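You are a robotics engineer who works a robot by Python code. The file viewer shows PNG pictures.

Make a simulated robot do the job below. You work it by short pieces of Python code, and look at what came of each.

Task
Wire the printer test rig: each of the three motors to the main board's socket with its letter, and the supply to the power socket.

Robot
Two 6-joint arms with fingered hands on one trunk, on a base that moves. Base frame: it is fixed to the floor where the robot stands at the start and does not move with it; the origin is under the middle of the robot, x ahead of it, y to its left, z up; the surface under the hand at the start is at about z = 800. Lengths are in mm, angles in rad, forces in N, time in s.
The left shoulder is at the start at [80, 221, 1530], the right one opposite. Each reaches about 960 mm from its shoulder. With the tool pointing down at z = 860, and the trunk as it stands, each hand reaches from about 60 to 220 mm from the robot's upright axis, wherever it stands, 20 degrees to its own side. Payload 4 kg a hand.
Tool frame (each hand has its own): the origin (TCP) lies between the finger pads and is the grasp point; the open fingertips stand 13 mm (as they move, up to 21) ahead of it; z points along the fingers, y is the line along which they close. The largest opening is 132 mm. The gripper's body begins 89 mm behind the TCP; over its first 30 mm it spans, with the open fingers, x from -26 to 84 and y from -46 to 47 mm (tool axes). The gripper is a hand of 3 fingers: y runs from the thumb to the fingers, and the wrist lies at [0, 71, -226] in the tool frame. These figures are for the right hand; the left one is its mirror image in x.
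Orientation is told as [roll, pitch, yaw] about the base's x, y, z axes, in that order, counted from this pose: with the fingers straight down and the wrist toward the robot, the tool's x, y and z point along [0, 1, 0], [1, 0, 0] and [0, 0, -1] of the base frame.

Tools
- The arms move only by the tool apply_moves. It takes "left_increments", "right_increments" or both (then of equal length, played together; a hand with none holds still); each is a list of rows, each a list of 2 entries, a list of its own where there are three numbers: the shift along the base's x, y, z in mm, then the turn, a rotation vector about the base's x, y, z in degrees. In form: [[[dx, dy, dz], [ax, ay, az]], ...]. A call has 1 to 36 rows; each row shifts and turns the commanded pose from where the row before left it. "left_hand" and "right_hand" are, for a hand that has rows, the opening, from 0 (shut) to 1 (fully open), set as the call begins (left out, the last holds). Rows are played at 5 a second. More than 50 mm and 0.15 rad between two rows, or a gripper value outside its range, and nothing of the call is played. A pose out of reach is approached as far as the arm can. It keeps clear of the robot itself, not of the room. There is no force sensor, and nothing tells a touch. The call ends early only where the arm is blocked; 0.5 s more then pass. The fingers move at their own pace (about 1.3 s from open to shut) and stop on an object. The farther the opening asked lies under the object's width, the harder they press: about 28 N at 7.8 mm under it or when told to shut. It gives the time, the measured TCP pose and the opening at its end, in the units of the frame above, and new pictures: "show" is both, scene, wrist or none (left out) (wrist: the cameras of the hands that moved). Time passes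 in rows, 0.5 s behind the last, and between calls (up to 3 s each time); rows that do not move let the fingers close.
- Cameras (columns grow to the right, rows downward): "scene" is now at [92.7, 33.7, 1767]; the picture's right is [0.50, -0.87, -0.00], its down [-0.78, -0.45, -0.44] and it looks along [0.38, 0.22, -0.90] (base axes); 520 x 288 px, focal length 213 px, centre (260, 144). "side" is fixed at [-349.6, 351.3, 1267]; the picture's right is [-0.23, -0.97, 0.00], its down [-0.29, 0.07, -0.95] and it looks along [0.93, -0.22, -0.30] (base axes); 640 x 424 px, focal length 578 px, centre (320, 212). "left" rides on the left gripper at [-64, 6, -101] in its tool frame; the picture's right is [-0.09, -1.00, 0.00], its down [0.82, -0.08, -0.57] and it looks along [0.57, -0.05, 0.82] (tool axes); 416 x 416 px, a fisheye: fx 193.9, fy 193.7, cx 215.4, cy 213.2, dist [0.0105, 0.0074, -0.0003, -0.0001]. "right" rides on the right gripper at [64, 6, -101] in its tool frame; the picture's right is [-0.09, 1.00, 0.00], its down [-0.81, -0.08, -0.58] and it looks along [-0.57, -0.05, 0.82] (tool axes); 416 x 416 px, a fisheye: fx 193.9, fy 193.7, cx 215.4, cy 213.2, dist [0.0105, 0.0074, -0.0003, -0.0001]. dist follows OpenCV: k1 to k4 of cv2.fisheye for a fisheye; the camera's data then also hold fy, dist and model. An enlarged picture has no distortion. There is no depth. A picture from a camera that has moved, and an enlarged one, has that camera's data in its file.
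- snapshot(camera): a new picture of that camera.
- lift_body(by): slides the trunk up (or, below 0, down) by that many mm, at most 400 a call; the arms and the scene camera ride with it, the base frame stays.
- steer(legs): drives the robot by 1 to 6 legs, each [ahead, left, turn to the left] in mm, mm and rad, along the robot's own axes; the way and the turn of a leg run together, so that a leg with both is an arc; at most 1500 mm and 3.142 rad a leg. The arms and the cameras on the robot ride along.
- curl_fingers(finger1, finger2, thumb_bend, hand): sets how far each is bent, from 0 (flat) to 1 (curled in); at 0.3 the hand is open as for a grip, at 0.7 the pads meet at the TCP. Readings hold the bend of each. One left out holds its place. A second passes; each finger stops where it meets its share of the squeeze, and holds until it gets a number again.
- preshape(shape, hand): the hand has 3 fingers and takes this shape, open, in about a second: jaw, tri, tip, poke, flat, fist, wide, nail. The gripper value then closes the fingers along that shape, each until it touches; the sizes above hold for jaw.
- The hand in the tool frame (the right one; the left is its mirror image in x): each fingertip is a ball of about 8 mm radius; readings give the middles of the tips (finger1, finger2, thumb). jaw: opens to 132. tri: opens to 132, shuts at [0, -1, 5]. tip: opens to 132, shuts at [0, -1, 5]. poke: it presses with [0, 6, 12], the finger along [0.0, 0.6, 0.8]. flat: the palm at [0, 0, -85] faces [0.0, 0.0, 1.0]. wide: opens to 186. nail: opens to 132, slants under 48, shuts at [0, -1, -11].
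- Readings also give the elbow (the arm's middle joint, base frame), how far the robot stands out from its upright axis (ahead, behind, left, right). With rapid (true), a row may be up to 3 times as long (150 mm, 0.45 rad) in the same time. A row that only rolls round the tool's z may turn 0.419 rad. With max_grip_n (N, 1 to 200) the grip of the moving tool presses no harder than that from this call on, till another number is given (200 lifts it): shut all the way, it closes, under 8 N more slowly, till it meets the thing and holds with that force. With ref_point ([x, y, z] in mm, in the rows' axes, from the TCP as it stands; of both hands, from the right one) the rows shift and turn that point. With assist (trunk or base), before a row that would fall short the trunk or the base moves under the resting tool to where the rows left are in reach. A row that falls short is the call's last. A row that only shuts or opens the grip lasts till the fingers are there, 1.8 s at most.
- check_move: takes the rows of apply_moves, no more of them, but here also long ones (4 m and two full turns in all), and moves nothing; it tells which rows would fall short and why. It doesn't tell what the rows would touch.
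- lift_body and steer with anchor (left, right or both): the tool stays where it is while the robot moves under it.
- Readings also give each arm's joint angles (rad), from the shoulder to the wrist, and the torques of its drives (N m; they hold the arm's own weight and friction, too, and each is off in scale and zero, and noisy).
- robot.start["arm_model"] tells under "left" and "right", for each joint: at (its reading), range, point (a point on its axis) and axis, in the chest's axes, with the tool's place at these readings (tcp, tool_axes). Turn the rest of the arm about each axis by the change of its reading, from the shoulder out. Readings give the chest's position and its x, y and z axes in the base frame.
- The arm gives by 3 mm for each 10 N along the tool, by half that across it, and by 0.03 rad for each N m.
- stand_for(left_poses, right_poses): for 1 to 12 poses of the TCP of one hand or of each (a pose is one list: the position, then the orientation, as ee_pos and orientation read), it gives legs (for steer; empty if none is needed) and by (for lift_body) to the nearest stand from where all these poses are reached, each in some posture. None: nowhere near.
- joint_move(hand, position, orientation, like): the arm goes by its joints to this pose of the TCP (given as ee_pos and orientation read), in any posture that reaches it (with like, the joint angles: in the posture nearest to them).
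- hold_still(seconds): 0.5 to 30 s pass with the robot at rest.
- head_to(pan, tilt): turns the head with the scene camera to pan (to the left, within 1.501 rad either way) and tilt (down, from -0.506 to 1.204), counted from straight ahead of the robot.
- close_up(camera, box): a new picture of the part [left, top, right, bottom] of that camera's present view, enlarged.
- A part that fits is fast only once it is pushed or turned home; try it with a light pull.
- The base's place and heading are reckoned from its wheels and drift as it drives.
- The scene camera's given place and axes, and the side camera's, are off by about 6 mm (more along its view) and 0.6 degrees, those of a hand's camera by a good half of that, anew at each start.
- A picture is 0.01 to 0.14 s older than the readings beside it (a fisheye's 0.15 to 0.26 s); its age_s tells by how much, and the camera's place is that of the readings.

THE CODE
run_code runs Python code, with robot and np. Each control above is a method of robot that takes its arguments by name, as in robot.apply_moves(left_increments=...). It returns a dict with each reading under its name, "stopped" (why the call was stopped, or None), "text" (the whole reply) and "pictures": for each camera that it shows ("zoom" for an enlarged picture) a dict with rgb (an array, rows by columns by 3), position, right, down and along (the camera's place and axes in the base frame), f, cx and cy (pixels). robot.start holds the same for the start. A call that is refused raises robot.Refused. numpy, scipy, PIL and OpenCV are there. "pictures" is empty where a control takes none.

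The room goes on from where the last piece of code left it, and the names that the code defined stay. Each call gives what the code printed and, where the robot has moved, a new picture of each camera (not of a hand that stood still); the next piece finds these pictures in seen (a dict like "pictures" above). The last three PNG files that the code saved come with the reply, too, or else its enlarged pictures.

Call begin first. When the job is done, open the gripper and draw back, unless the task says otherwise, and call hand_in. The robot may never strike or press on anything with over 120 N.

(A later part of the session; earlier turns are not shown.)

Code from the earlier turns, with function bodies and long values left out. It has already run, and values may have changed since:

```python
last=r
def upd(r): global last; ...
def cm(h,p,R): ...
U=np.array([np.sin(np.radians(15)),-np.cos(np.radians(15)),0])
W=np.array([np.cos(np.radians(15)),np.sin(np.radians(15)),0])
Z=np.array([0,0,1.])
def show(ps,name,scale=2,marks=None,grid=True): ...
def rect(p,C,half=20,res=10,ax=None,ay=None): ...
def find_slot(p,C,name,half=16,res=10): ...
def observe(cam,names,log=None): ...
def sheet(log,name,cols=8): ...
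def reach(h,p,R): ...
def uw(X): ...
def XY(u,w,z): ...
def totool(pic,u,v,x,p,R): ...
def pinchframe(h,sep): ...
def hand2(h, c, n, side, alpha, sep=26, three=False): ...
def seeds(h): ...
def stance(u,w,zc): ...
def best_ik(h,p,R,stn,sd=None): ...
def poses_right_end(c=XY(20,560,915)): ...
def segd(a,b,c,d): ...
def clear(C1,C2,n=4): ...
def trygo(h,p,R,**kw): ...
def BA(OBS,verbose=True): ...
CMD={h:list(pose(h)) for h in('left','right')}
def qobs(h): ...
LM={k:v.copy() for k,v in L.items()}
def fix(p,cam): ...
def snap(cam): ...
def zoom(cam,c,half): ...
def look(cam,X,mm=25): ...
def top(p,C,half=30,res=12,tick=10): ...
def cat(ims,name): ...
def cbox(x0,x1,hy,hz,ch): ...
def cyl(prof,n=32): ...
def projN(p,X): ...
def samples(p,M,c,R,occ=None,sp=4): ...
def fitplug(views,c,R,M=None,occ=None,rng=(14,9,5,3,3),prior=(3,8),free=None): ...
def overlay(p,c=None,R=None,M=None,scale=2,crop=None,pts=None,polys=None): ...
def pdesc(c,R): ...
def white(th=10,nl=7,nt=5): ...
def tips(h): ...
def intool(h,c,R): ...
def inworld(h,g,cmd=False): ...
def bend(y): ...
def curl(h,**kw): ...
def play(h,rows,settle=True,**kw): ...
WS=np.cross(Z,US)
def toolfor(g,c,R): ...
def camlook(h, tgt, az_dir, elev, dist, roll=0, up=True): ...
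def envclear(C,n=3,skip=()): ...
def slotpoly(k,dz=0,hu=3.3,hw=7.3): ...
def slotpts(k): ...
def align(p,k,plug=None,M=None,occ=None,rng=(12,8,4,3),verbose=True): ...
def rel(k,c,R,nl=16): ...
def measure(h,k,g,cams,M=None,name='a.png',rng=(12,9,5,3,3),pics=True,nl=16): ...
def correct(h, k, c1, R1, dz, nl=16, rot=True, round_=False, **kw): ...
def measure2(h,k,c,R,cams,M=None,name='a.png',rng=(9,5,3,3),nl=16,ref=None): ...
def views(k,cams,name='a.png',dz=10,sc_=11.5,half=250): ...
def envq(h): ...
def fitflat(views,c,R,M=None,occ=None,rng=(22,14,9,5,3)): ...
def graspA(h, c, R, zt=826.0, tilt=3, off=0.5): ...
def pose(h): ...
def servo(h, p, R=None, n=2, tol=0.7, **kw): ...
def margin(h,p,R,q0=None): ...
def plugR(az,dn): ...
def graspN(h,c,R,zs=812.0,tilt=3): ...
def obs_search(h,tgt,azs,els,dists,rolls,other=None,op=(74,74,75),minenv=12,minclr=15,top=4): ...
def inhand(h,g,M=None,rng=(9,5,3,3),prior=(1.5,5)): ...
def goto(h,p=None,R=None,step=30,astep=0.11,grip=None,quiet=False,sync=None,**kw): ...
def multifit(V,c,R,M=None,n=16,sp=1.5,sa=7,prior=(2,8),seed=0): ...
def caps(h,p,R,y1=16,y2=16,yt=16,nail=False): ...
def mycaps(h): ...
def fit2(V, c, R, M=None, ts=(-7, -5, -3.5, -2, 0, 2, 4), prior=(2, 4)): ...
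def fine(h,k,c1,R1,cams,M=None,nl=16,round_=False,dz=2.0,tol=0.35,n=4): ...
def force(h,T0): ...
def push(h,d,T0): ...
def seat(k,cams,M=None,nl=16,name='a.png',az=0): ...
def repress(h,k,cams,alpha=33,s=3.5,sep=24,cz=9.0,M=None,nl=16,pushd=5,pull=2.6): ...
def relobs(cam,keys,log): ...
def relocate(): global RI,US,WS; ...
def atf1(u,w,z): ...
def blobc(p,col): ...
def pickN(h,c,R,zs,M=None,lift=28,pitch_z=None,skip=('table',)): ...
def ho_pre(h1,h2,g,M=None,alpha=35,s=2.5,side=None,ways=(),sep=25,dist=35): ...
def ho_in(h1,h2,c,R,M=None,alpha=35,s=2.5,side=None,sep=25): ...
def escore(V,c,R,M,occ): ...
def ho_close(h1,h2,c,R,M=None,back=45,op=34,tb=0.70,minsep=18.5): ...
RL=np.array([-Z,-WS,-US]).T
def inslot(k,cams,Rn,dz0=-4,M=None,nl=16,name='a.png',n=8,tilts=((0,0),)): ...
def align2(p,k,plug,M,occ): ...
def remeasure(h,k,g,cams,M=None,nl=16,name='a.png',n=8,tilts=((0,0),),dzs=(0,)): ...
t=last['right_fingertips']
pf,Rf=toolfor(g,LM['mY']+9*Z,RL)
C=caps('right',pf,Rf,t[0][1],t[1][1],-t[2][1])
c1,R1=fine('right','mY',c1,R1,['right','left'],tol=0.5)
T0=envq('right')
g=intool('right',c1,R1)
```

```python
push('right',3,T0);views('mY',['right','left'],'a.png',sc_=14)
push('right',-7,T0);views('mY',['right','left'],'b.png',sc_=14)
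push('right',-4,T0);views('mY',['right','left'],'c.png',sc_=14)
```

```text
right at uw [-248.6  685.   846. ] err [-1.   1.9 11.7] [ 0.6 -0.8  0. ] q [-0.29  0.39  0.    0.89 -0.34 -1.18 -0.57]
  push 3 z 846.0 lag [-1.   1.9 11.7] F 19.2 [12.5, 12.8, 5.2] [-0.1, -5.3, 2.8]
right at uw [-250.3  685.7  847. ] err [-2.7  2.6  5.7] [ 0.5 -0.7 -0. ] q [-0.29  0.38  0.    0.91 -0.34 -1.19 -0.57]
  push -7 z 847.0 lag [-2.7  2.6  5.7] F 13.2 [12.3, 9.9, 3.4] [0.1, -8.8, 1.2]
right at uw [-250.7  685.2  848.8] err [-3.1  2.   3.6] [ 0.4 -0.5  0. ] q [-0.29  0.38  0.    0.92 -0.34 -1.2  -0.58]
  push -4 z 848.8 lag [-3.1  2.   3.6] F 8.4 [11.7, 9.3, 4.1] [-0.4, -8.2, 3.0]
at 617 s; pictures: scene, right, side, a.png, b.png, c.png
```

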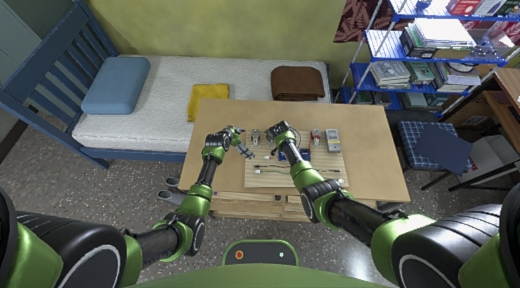

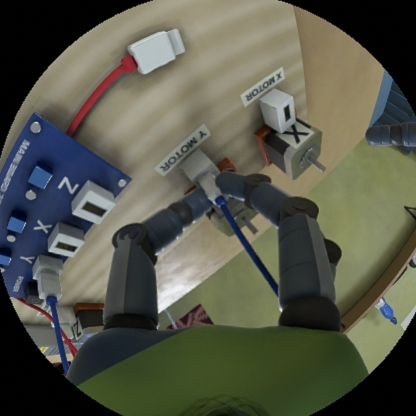

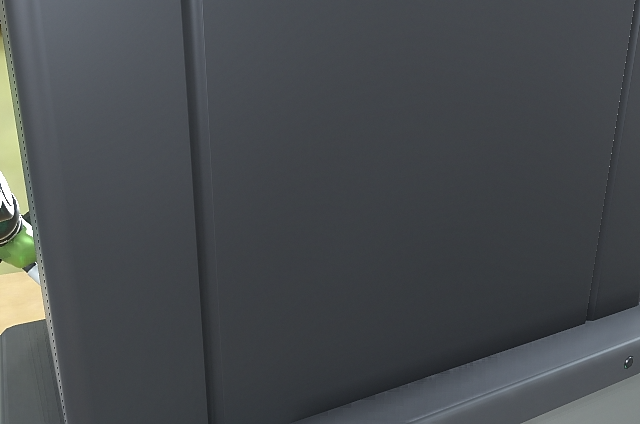

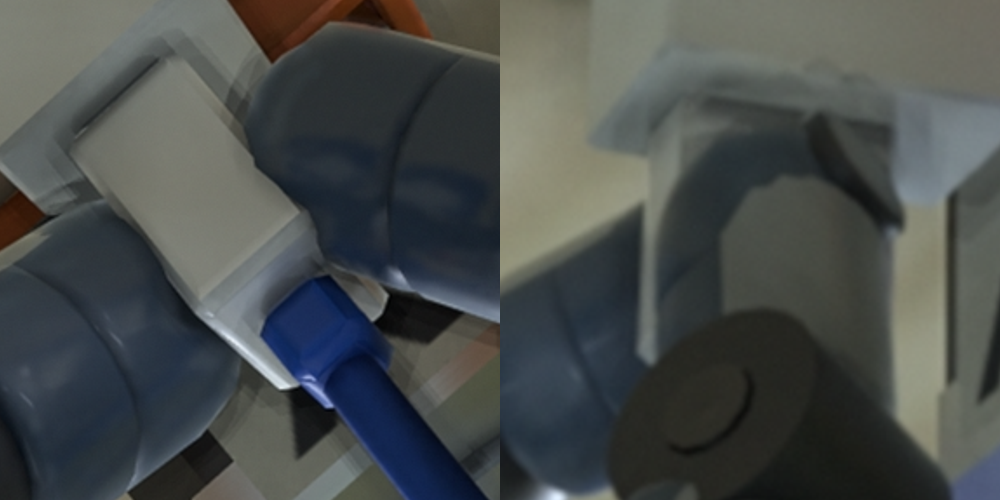

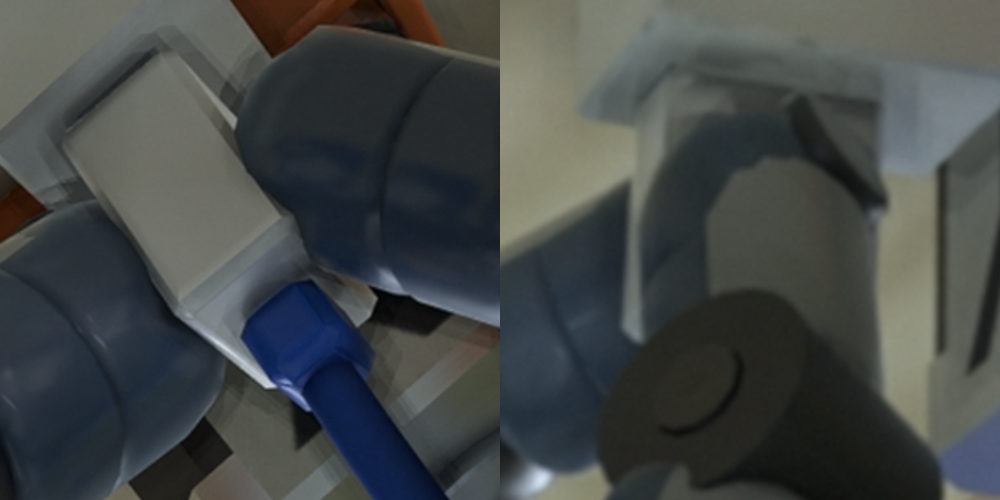

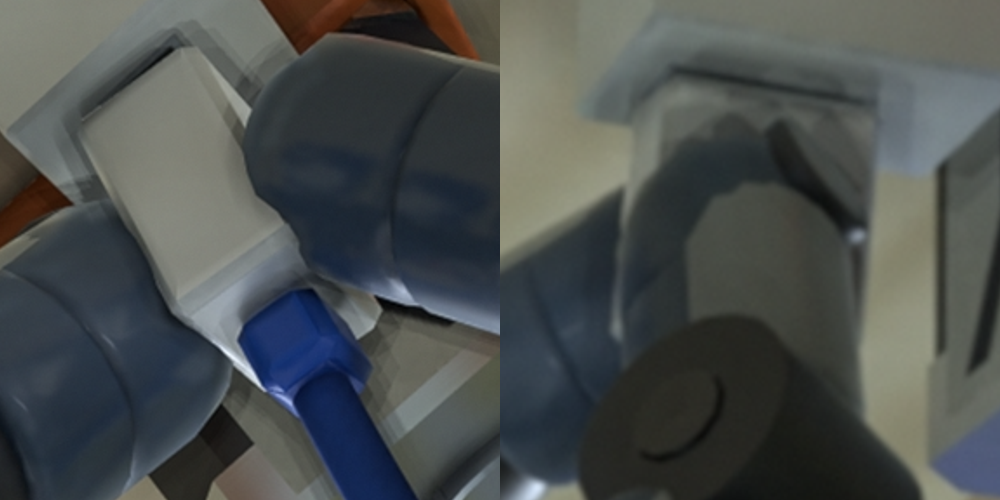

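```python
goto('right',CMD['right'][0]-3*U-1.5*Z,step=1.5,quiet=True,sync=False)
views('mY',['right','left'],'c.png',sc_=14)
goto('right',CMD['right'][0]+3*Z,step=1.5,quiet=True,sync=False)
curl('right',finger1=bend(19),thumb_bend=bend(19));upd(robot.hold_still(seconds=0.7))
print(uw(pose('right')[0]).round(1))
SOFF=0*U
c1,R1=inslot('mY',['right','left'],RL,dz0=-7,tilts=((0,0),(-5,0)),name='b.png')
views('mY',['right','left'],'a.png',sc_=14)
```

```text
right at uw [-250.   685.1  849.4] err [0.6 2.  5.6] [ 0.2 -0.6 -0.2] q [-0.29  0.38  0.    0.92 -0.34 -1.2  -0.57]
right at uw [-249.   684.3  850.7] err [1.6 1.2 3.9] [ 0.1 -0.6 -0.1] q [-0.3   0.38  0.    0.93 -0.34 -1.21 -0.57]
right tips [[12.4, 20.2, 4.8], [-11.2, 44.2, 6.0], [0.2, -21.6, 4.8]] [0.63, 0.48, 0.63]
[-250.4  683.5  848.6]
tip du -1.62 dw -0.30 dz -6.46 | tilt u -6.2 w 1.8 yaw -0.0 (163, 0.06, 0.87, 0.77)
at 621 s; pictures: scene, right, side, c.png, b.png, a.png
```

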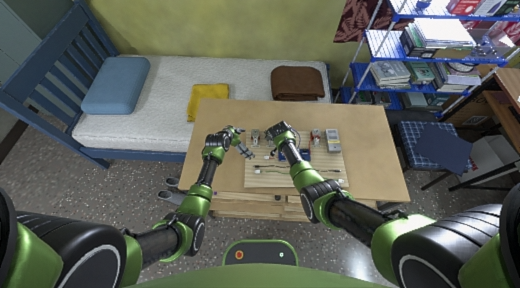

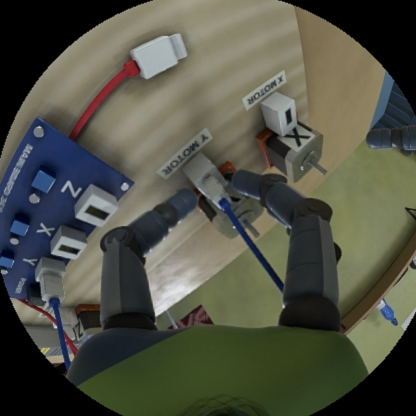

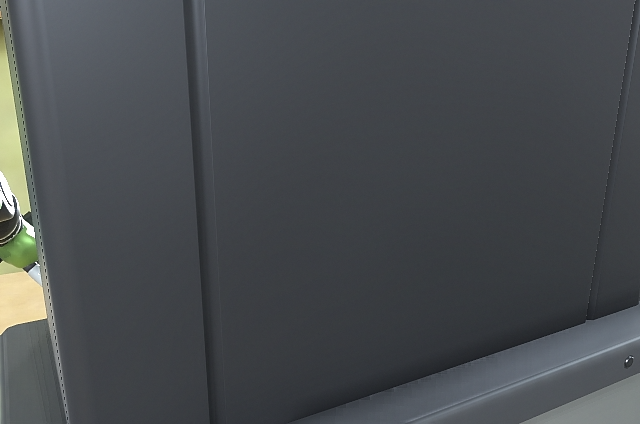

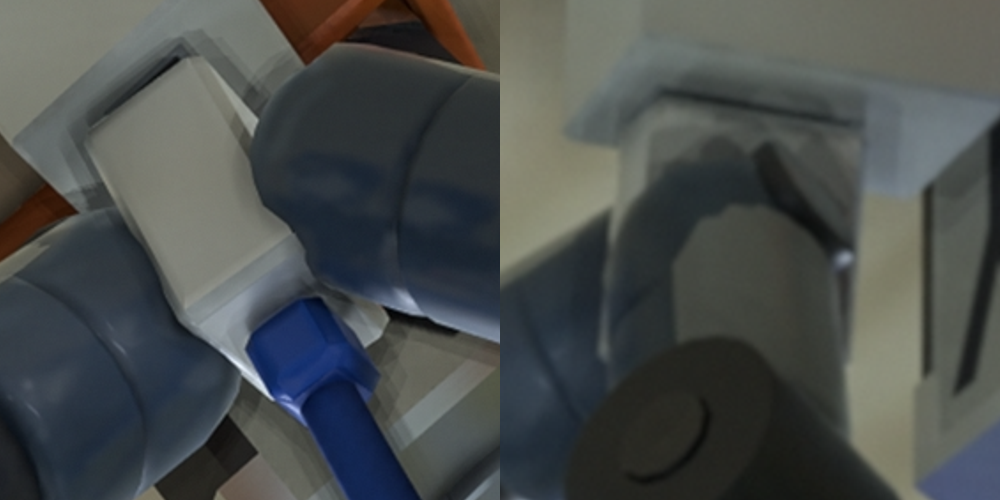

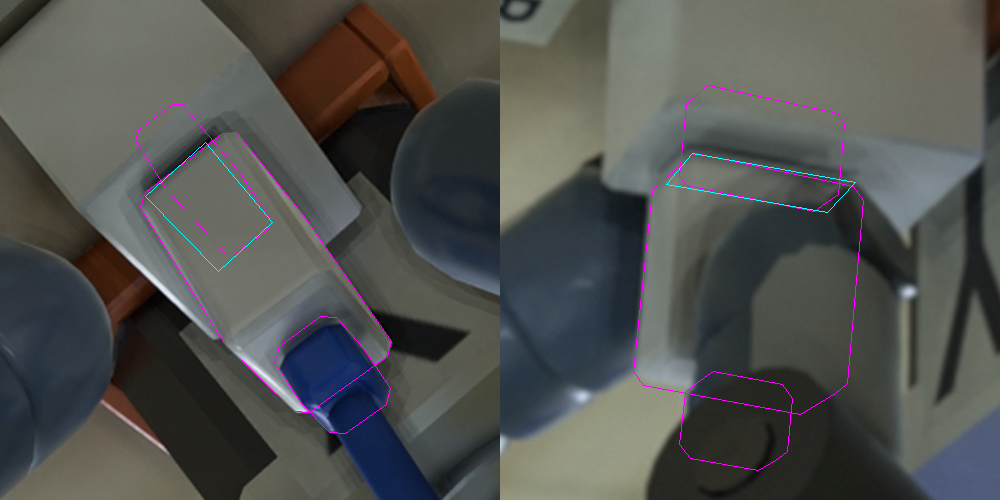

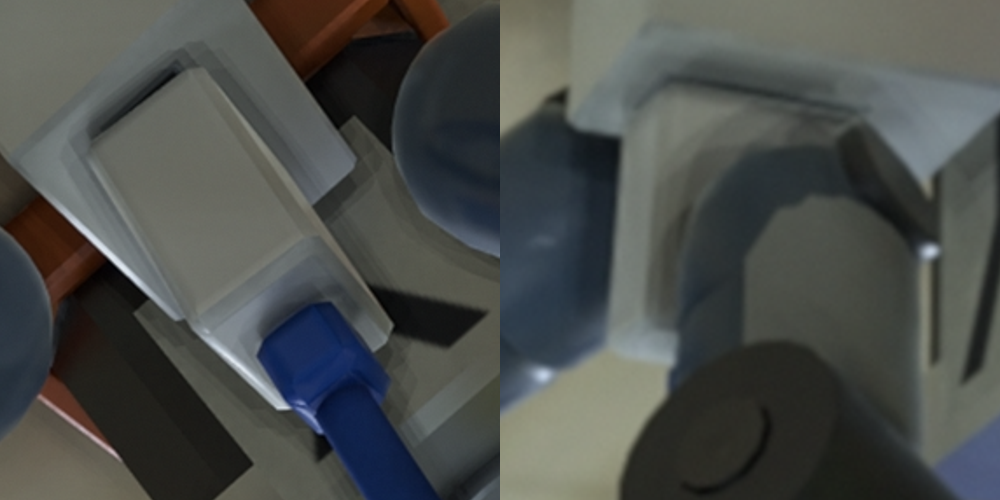

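```python
def shoulder(h,k,base,cams,Rn,alpha=34,top=18.0,sep=20.5,side=None,steps=(4,3,3),Fmax=11,M=None,nl=16,b=0.70):
    p2,R2=hand2(h,base+(top+6.6+2.0)*Z,-Z,-WS if side is None else side,alpha,sep)
    goto(h,CMD[h][0]+8*Z,step=4,quiet=True,sync=False)
    servo(h,p2,R2,step=4,astep=0.05)
    curl(h,finger1=0.67,thumb_bend=0.67);curl(h,finger1=b,thumb_bend=b)
    views(k,cams,'b.png',sc_=11,dz=15)
    T0=envq(h)
    for d in steps:
        push(h,d,T0)
        if force(h,T0)>Fmax: break
    views(k,cams,'a.png',sc_=11,dz=15)
    return T0
base=c1+9*R1[:,0];base[2]=LM['mY'][2];print(uw(base-LM['mY']))
T0=shoulder('right','mY',base,['right','left'],RL,steps=(3,))
```

```text
[-0.861 -0.525  0.   ]
right servo at [-251.7  686.4  866.6] err [ 2.3 -0.7  0.7] q [-0.43  0.48  0.    0.78 -0.56 -1.43 -0.22]
right tips [[11.9, 13.3, 5.2], [-11.2, 44.2, 6.0], [0.0, -14.1, 3.2]] [0.67, 0.48, 0.67]
right tips [[12.7, 8.9, 4.5], [-11.2, 44.2, 6.0], [-0.2, -9.9, 4.1]] [0.7, 0.48, 0.7]
  push 3 z 864.4 lag [-0.1 -0.5  1.9] F 1.4 [12.9, 7.5, 4.8] [0.1, -8.5, 5.0]
at 630 s; pictures: scene, right, side, b.png, a.png
```

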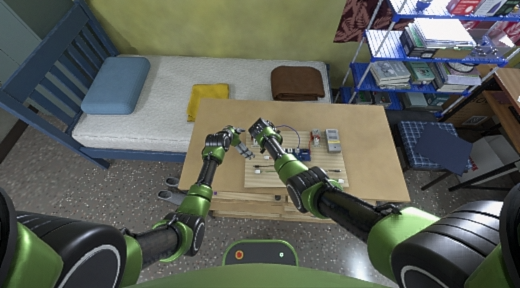

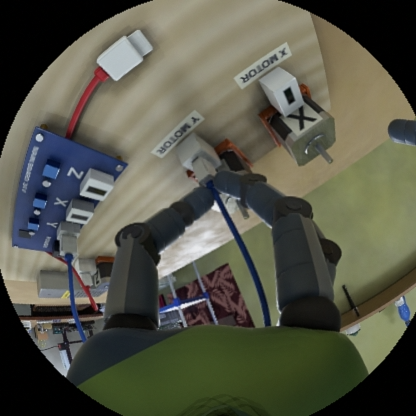

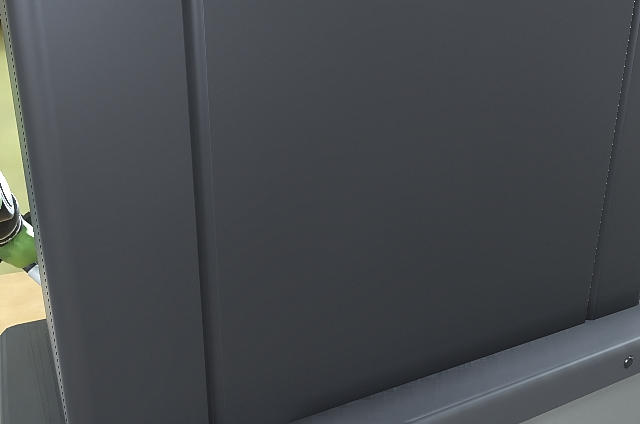

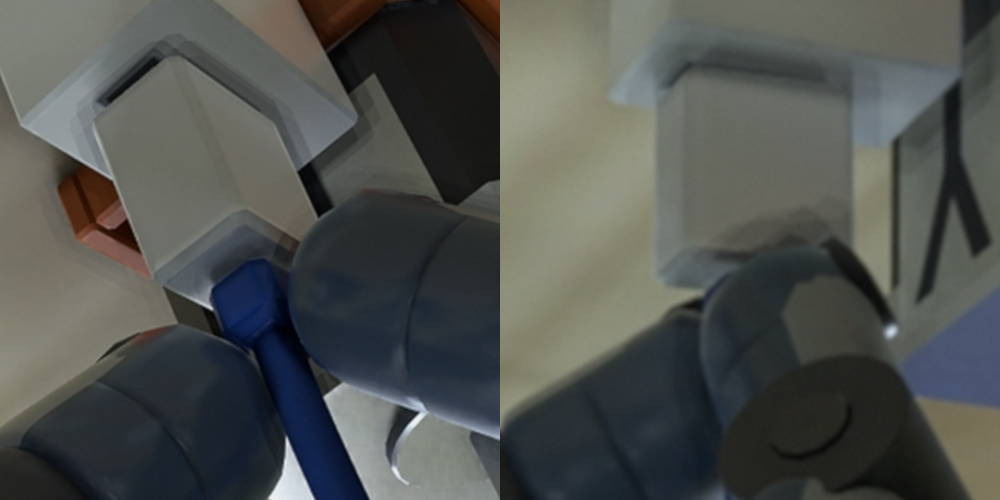

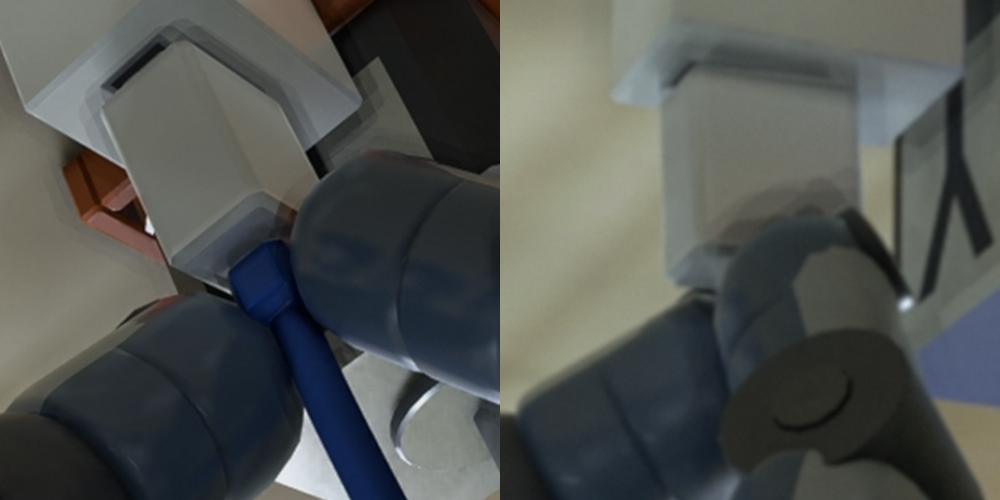

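```python
goto('right',CMD['right'][0]-1.5*W,quiet=True,sync=False)
push('right',4,T0);views('mY',['right','left'],'b.png',sc_=11,dz=15)
push('right',4,T0);views('mY',['right','left'],'a.png',sc_=11,dz=15)
```

```text
push 4 z 859.8 lag [0.3 0.  1.3] F 2.8 [12.6, 8.3, 7.5] [0.5, -11.1, 4.8]
  push 4 z 852.9 lag [ 2.5 -0.3 -1.6] F -5.5 [12.1, 16.0, 4.2] [0.2, -3.3, 2.6]
at 636 s; pictures: scene, right, side, b.png, a.png
```

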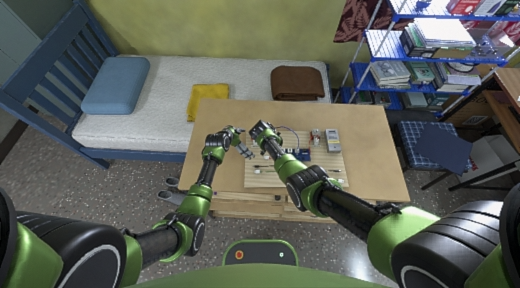

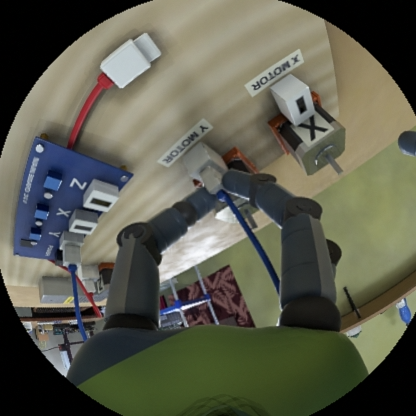

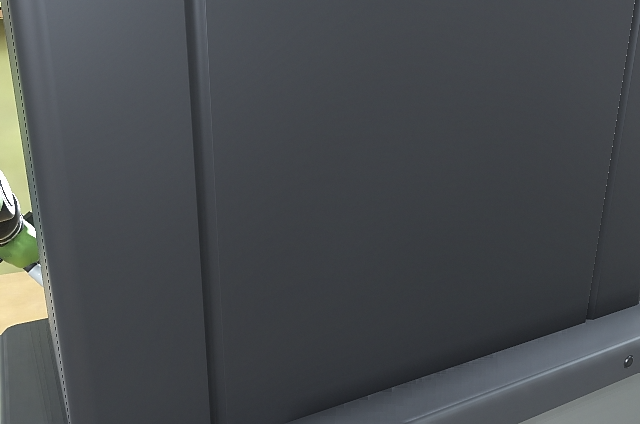

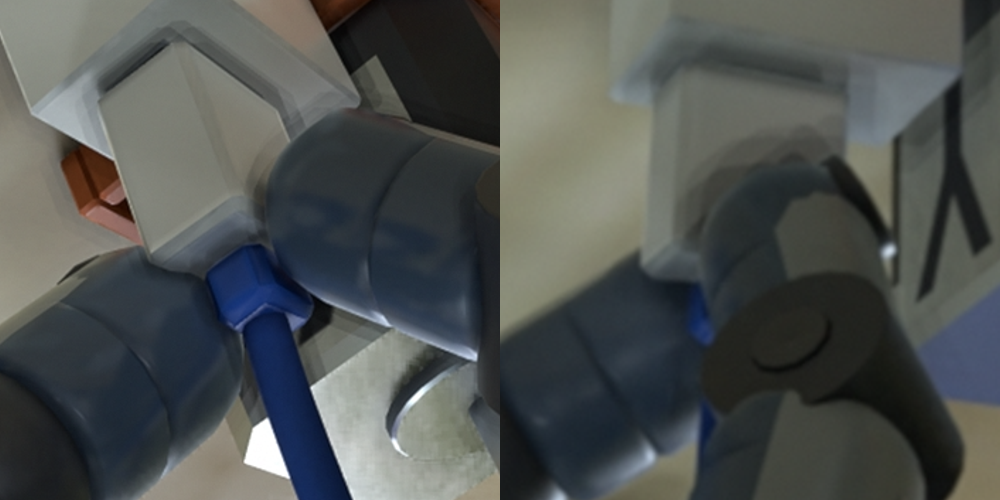

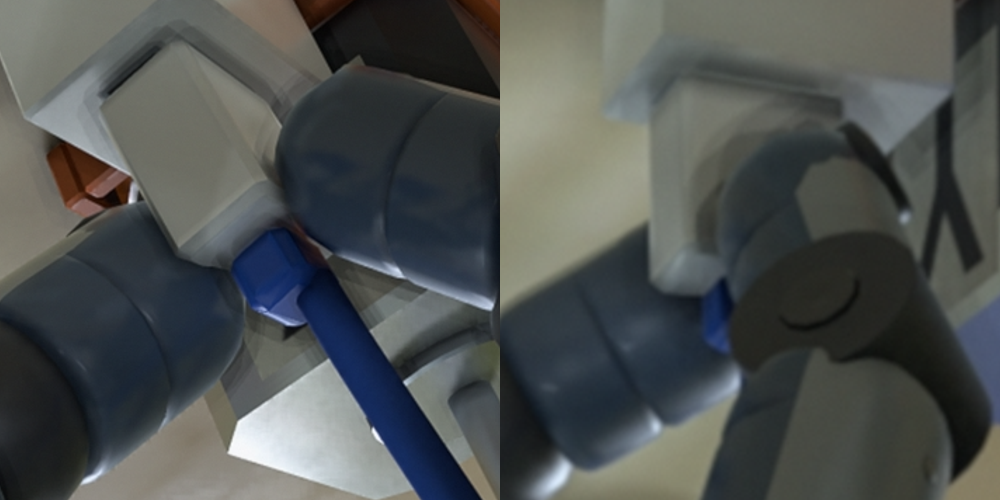

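```python
goto('right',CMD['right'][0]+4*Z+1.5*U,step=2,quiet=True,sync=False)
curl('right',finger1=bend(19),thumb_bend=bend(19));upd(robot.hold_still(seconds=0.7))
c1,R1=inslot('mY',['right','left'],RL,dz0=-7,tilts=((0,0),(-5,0),(6,0)),name='b.png')
views('mY',['right','left'],'a.png',sc_=14)
views('bY',['right','left'],'c.png',sc_=14)
```

```text
right tips [[11.5, 19.5, 4.6], [-11.2, 44.2, 6.0], [0.1, -21.0, 3.6]] [0.63, 0.48, 0.63]
tip du -0.96 dw -0.43 dz -7.33 | tilt u -4.8 w 4.3 yaw -0.2 (188, 0.51, 0.77, 0.73)
at 640 s; pictures: scene, right, side, b.png, a.png, c.png
```

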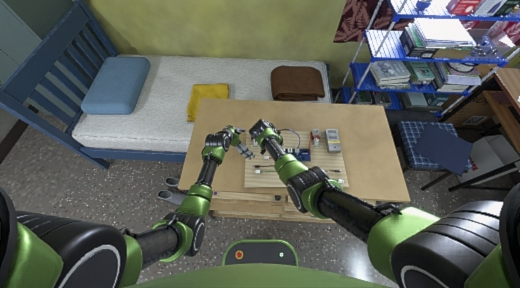

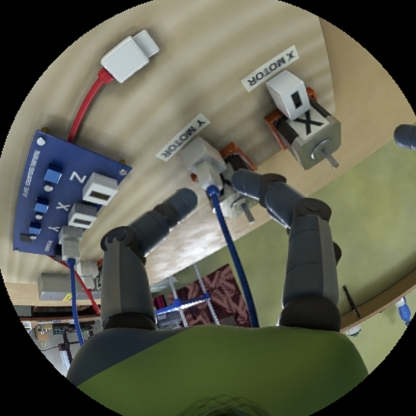

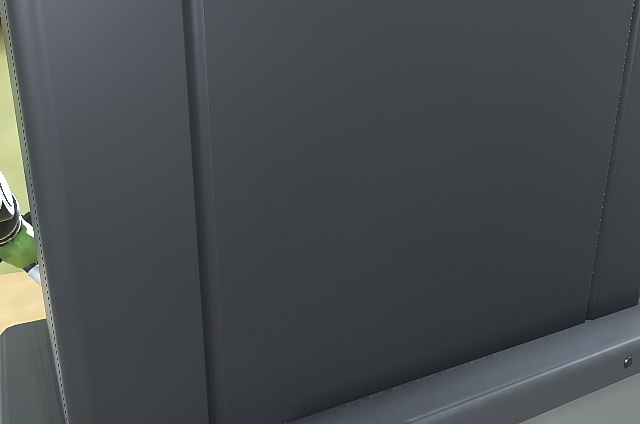

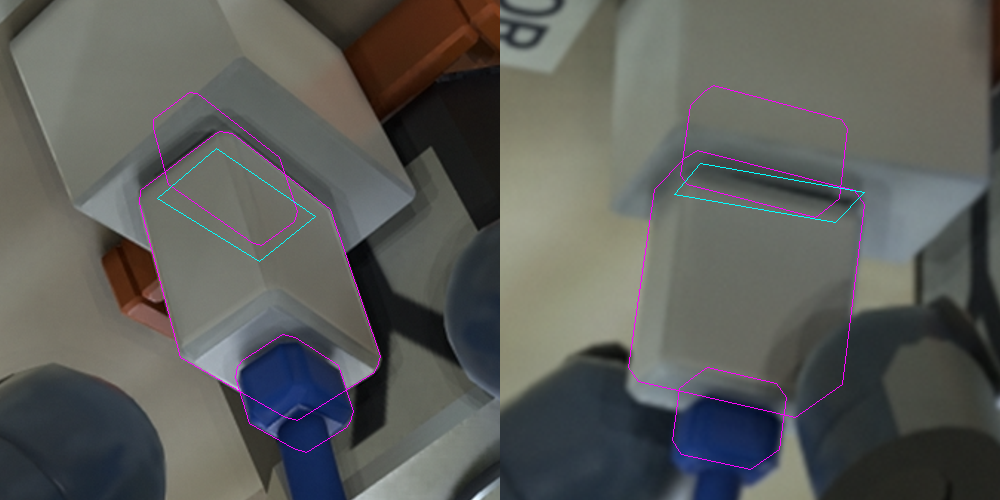

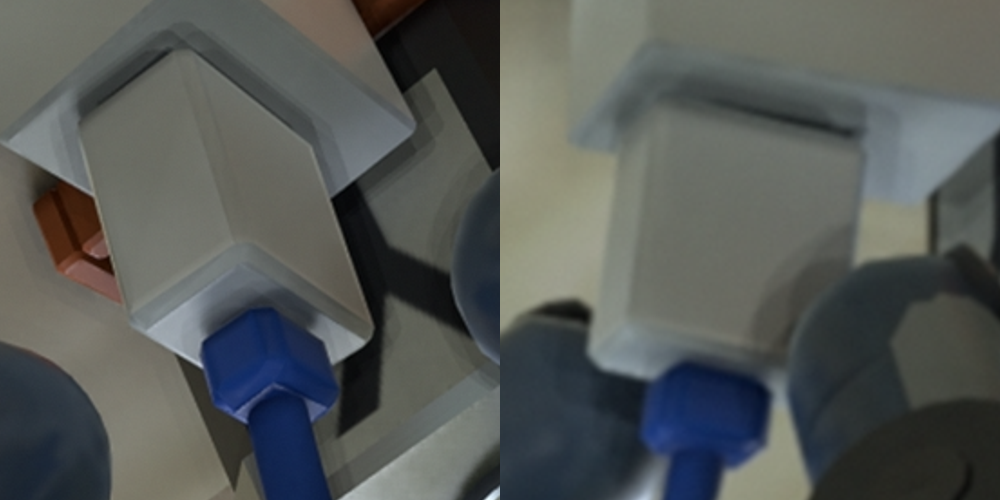

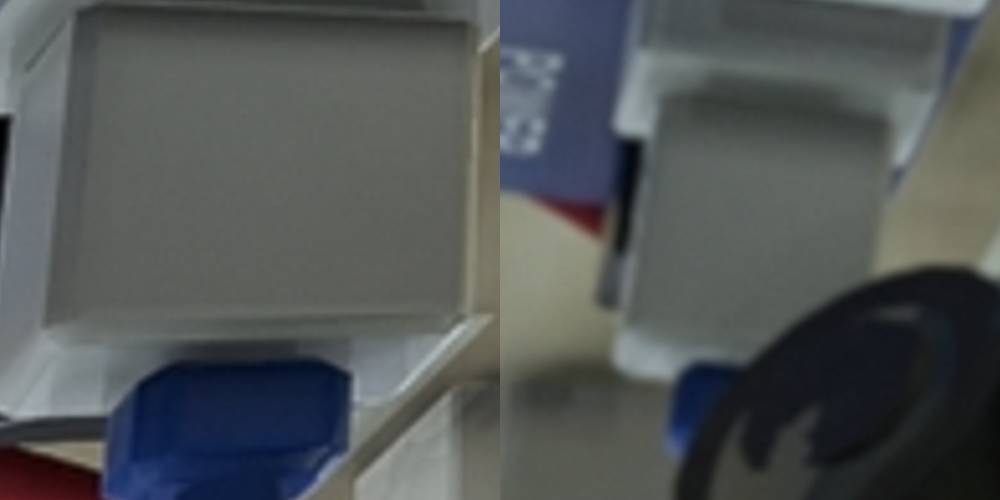

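```python
base=c1+9*R1[:,0];base[2]=LM['mY'][2];print(uw(base-LM['mY']))
p2,R2=hand2('right',base+(9+3.5)*Z,-Z,-WS,34,23)
servo('right',p2,R2,step=4,astep=0.05,n=3)
curl('right',finger1=0.66,thumb_bend=0.655);curl('right',finger1=0.75,thumb_bend=0.70);upd(robot.hold_still(seconds=0.5))
c1,R1=inslot('mY',['right','left'],RL,dz0=-7,tilts=((0,0),(-5,0),(6,0)),name='b.png')
print([(R1.T@(x-c1)).round(1) for x in tips('right')],uw(pose('right')[0]-CMD['right'][0]).round(1))
views('mY',['right','left'],'a.png',sc_=14)
```

```text
[-0.379 -0.958  0.   ]
right servo at [-253.6  687.6  851.6] err [ 0.3  0.6 -0.3] q [-0.44  0.52  0.    0.68 -0.61 -1.36 -0.22]
right tips [[12.7, 15.1, 4.8], [-11.2, 44.2, 6.0], [0.7, -17.9, 4.0]] [0.66, 0.48, 0.65]
right tips [[12.1, 8.0, 2.6], [-11.2, 44.2, 6.0], [-0.5, -9.9, 4.7]] [0.71, 0.48, 0.7]
tip du -0.45 dw -0.36 dz -8.40 | tilt u -2.3 w 2.8 yaw 2.7 (125, 0.47, 0.81, 0.71)
[array([-4.7,  0. ,  9.9]), array([-20.8, -35.8,  27.8]), array([ -3.9,  -1.3, -11.1])] [ 1.   0.4 -0.7]
at 647 s; pictures: scene, right, side, b.png, a.png
```

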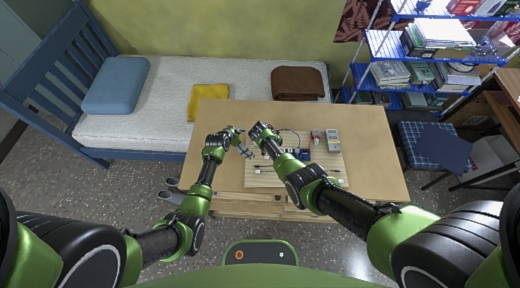

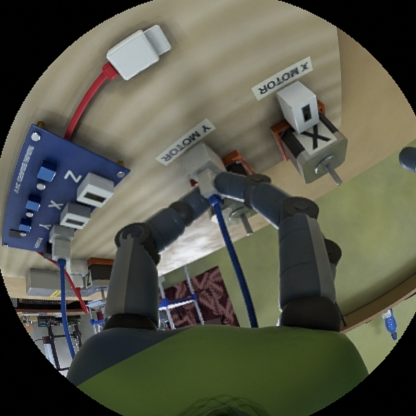

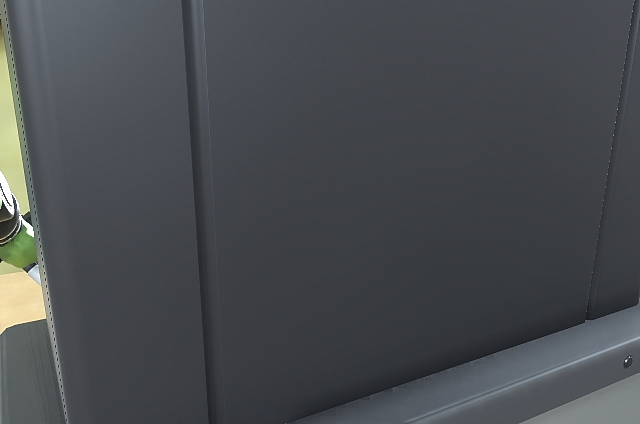

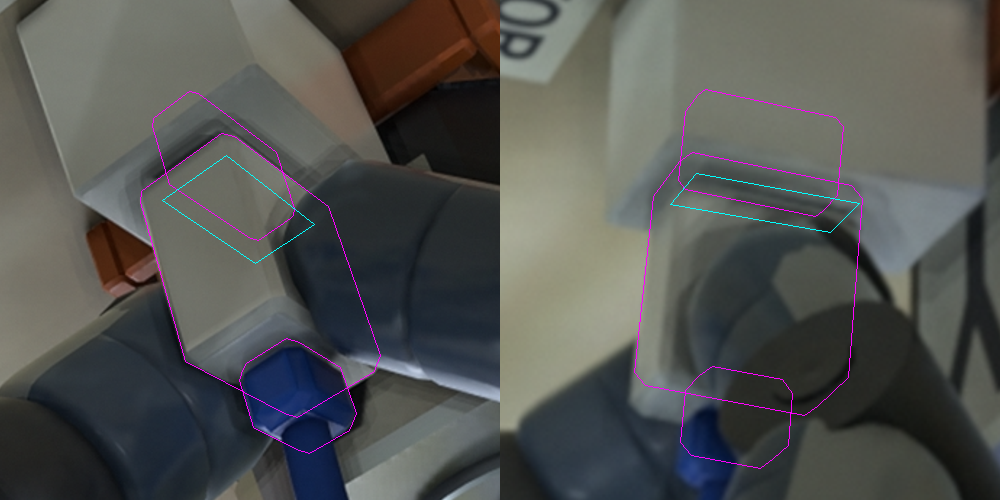

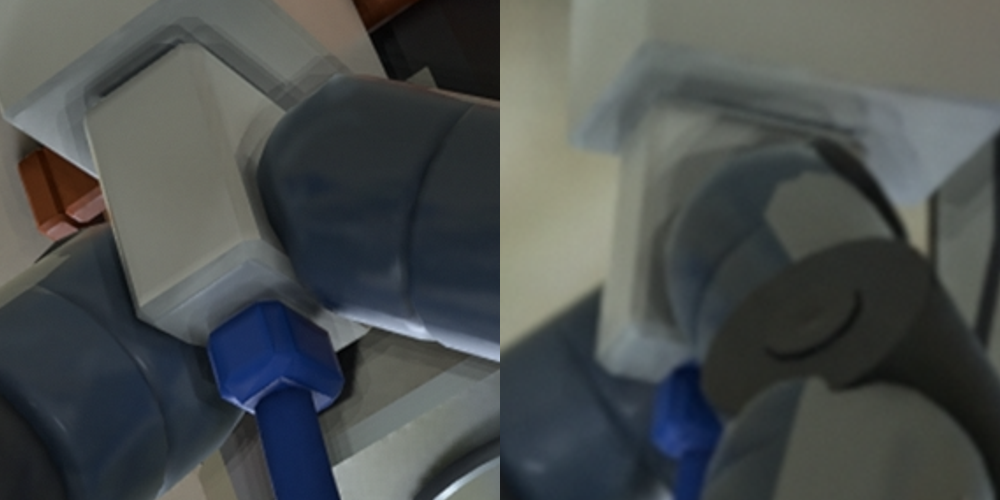

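```python
goto('right',CMD['right'][0]+0.7*W,quiet=True,sync=False)
T0=envq('right');push('right',5,T0);views('mY',['right','left'],'a.png',sc_=14)
push('right',-5,T0);push('right',-2,T0);views('mY',['right','left'],'b.png',sc_=14)
push('right',-1.5,T0);views('mY',['right','left'],'c.png',sc_=14)
```

```text
right at uw [-253.6  689.   849.5] err [0.  1.  2.9] [-0.1  0.1  0.2] q [-0.44  0.53  0.    0.65 -0.61 -1.34 -0.22]
  push 5 z 849.5 lag [0.  1.  2.9] F 5.0 [11.5, 9.0, 2.4] [0.0, -8.7, 4.0]
  push -5 z 852.2 lag [-0.1 -0.1  0.5] F -0.7 [11.5, 9.0, 2.4] [0.0, -8.7, 4.0]
  push -2 z 853.1 lag [-1.3  0.4 -0.6] F -7.5 [12.1, 8.4, 3.5] [0.0, -8.7, 4.0]
  push -1.5 z 853.2 lag [ 0.4 -0.4 -1.9] F -6.8 [12.1, 8.4, 3.5] [0.0, -8.7, 4.0]
at 654 s; pictures: scene, side, a.png, b.png, c.png
```

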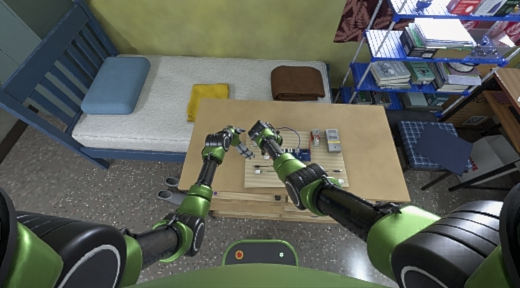

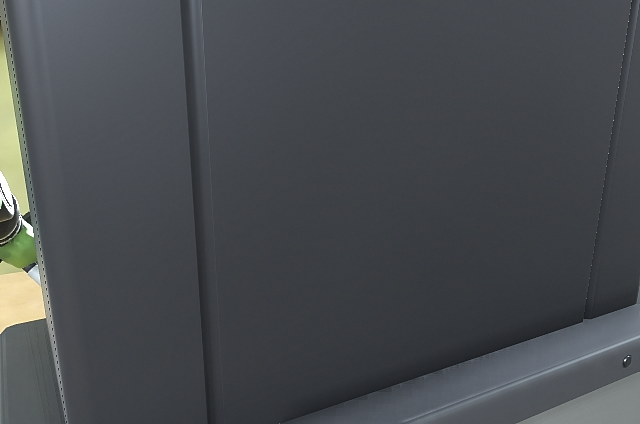

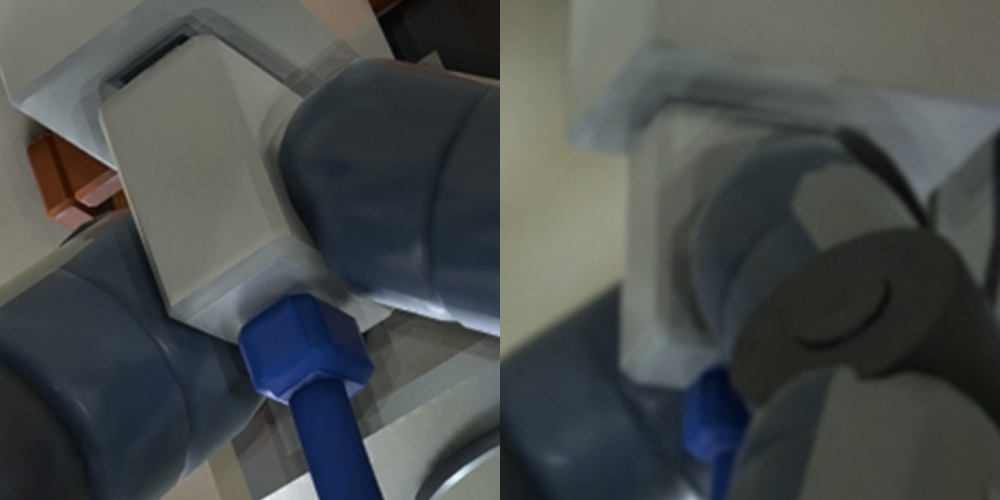

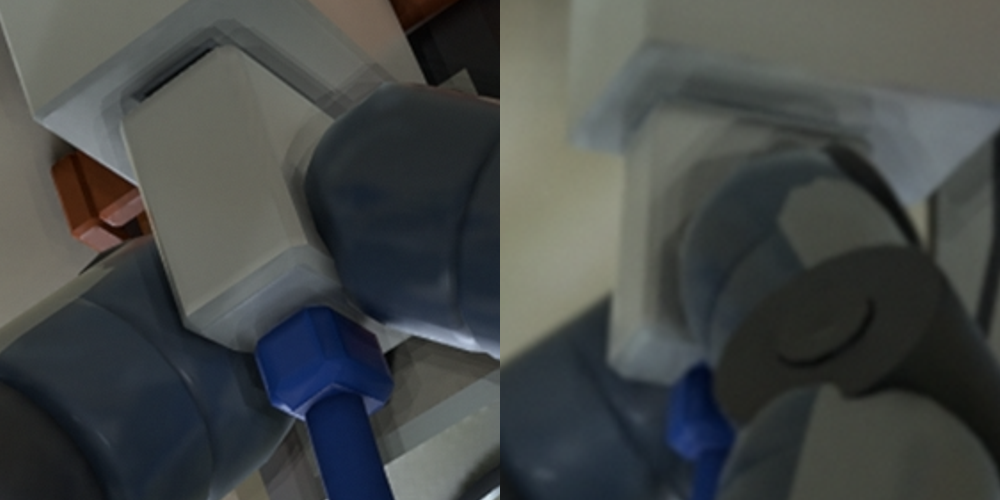

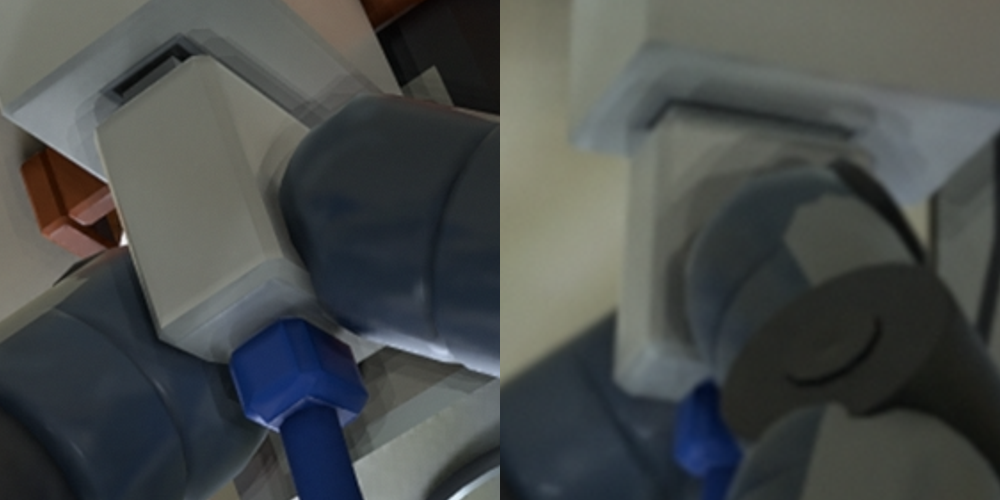

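```python
push('right',8,T0);views('mY',['right','left'],'a.png',sc_=14)
push('right',3,T0);views('mY',['right','left'],'b.png',sc_=14)
push('right',2,T0);views('mY',['right','left'],'c.png',sc_=14)
```

```text
right at uw [-253.6  689.   851. ] err [0.1 0.9 3.8] [ 0.  -0.   0.1] q [-0.44  0.53  0.    0.65 -0.61 -1.34 -0.21]
  push 8 z 851.0 lag [0.1 0.9 3.8] F 7.1 [12.5, 8.5, 3.0] [0.5, -7.6, 3.9]
right at uw [-254.7  690.   849.4] err [-1.1  1.9  5.3] [ 0.1 -0.2  0.2] q [-0.44  0.54  0.    0.62 -0.62 -1.33 -0.2 ]
  push 3 z 849.4 lag [-1.1  1.9  5.3] F 10.6 [12.0, 6.2, 1.0] [0.2, -12.6, 4.4]
right at uw [-253.4  690.   847.8] err [0.2 1.9 5.7] [-0.1 -0.3  0.1] q [-0.44  0.55  0.    0.61 -0.62 -1.32 -0.2 ]
  push 2 z 847.8 lag [0.2 1.9 5.7] F 11.0 [11.9, 7.6, 1.9] [-0.1, -9.9, 4.0]
at 659 s; pictures: scene, right, side, a.png, b.png, c.png
```

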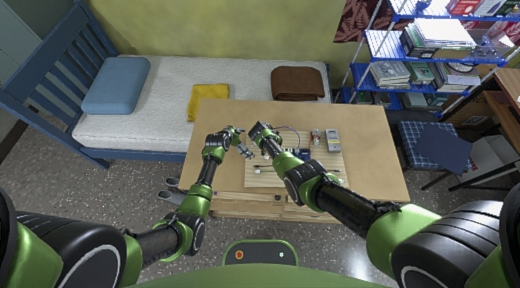

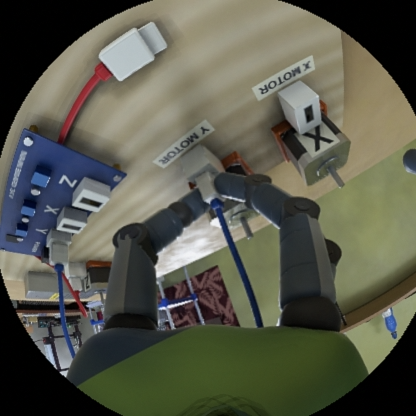

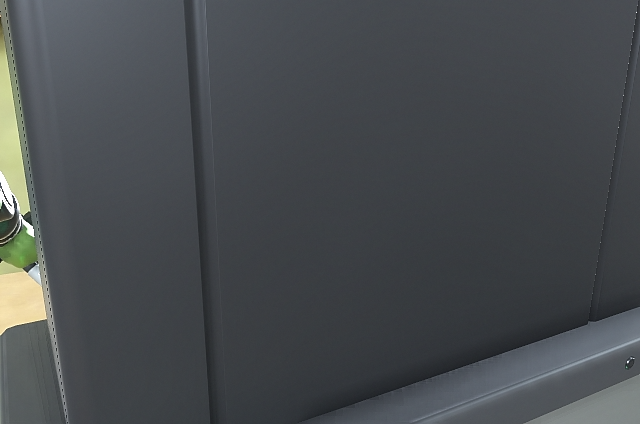

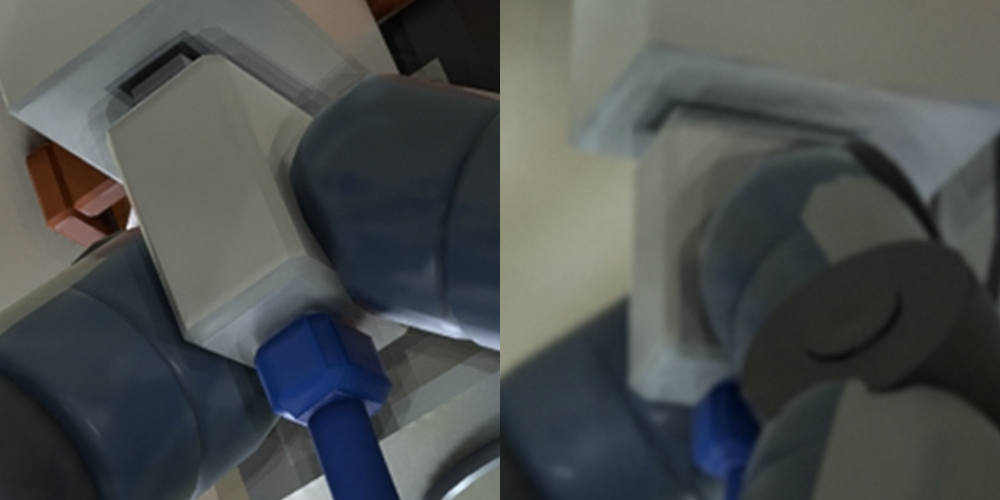

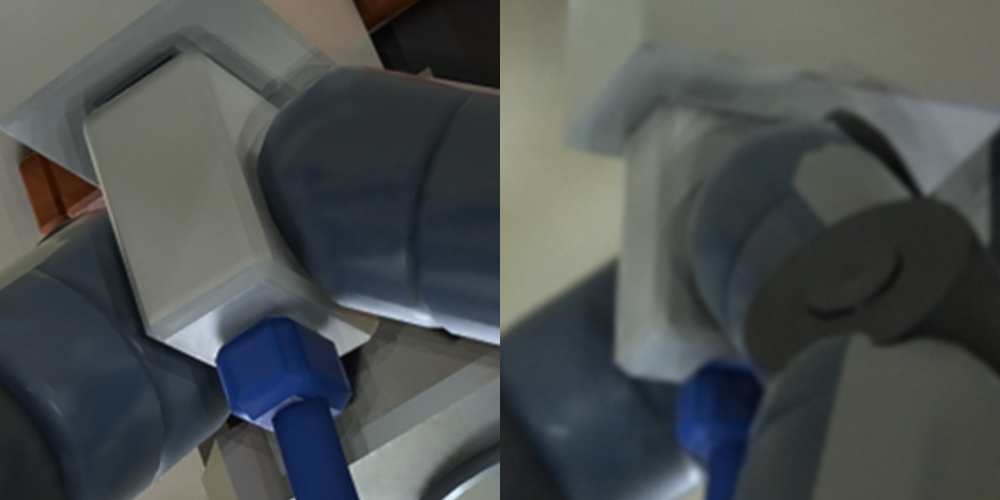

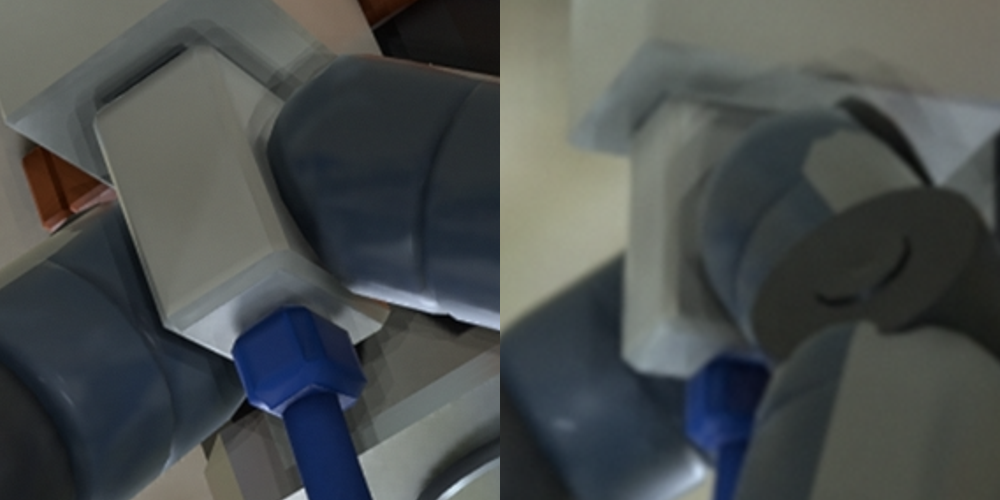

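```python
push('right',-4,T0)
curl('right',finger1=bend(19),thumb_bend=bend(19));upd(robot.hold_still(seconds=0.7))
goto('right',CMD['right'][0]+10*Z-8*W,step=4,quiet=True,sync=False)
c1,R1=inslot('mY',['right','left'],RL,dz0=-7,tilts=((0,0),(-5,0),(-4,3)),name='b.png')
views('mY',['right','left'],'a.png',sc_=14)
```

```text
right at uw [-252.6  689.9  849. ] err [1.1 1.8 2.8] [-0.1 -0.1  0.1] q [-0.44  0.53  0.    0.64 -0.62 -1.33 -0.21]
  push -4 z 849.0 lag [1.1 1.8 2.8] F 7.9 [11.9, 7.6, 1.9] [-0.1, -9.9, 4.0]
right tips [[12.3, 20.2, 5.7], [-11.2, 44.2, 6.0], [0.9, -21.7, 4.0]] [0.63, 0.48, 0.63]
tip du -0.62 dw -0.34 dz -9.23 | tilt u -2.5 w 0.5 yaw 0.5 (168, 0.54, 0.85, 0.71)
at 664 s; pictures: scene, right, side, b.png, a.png
```

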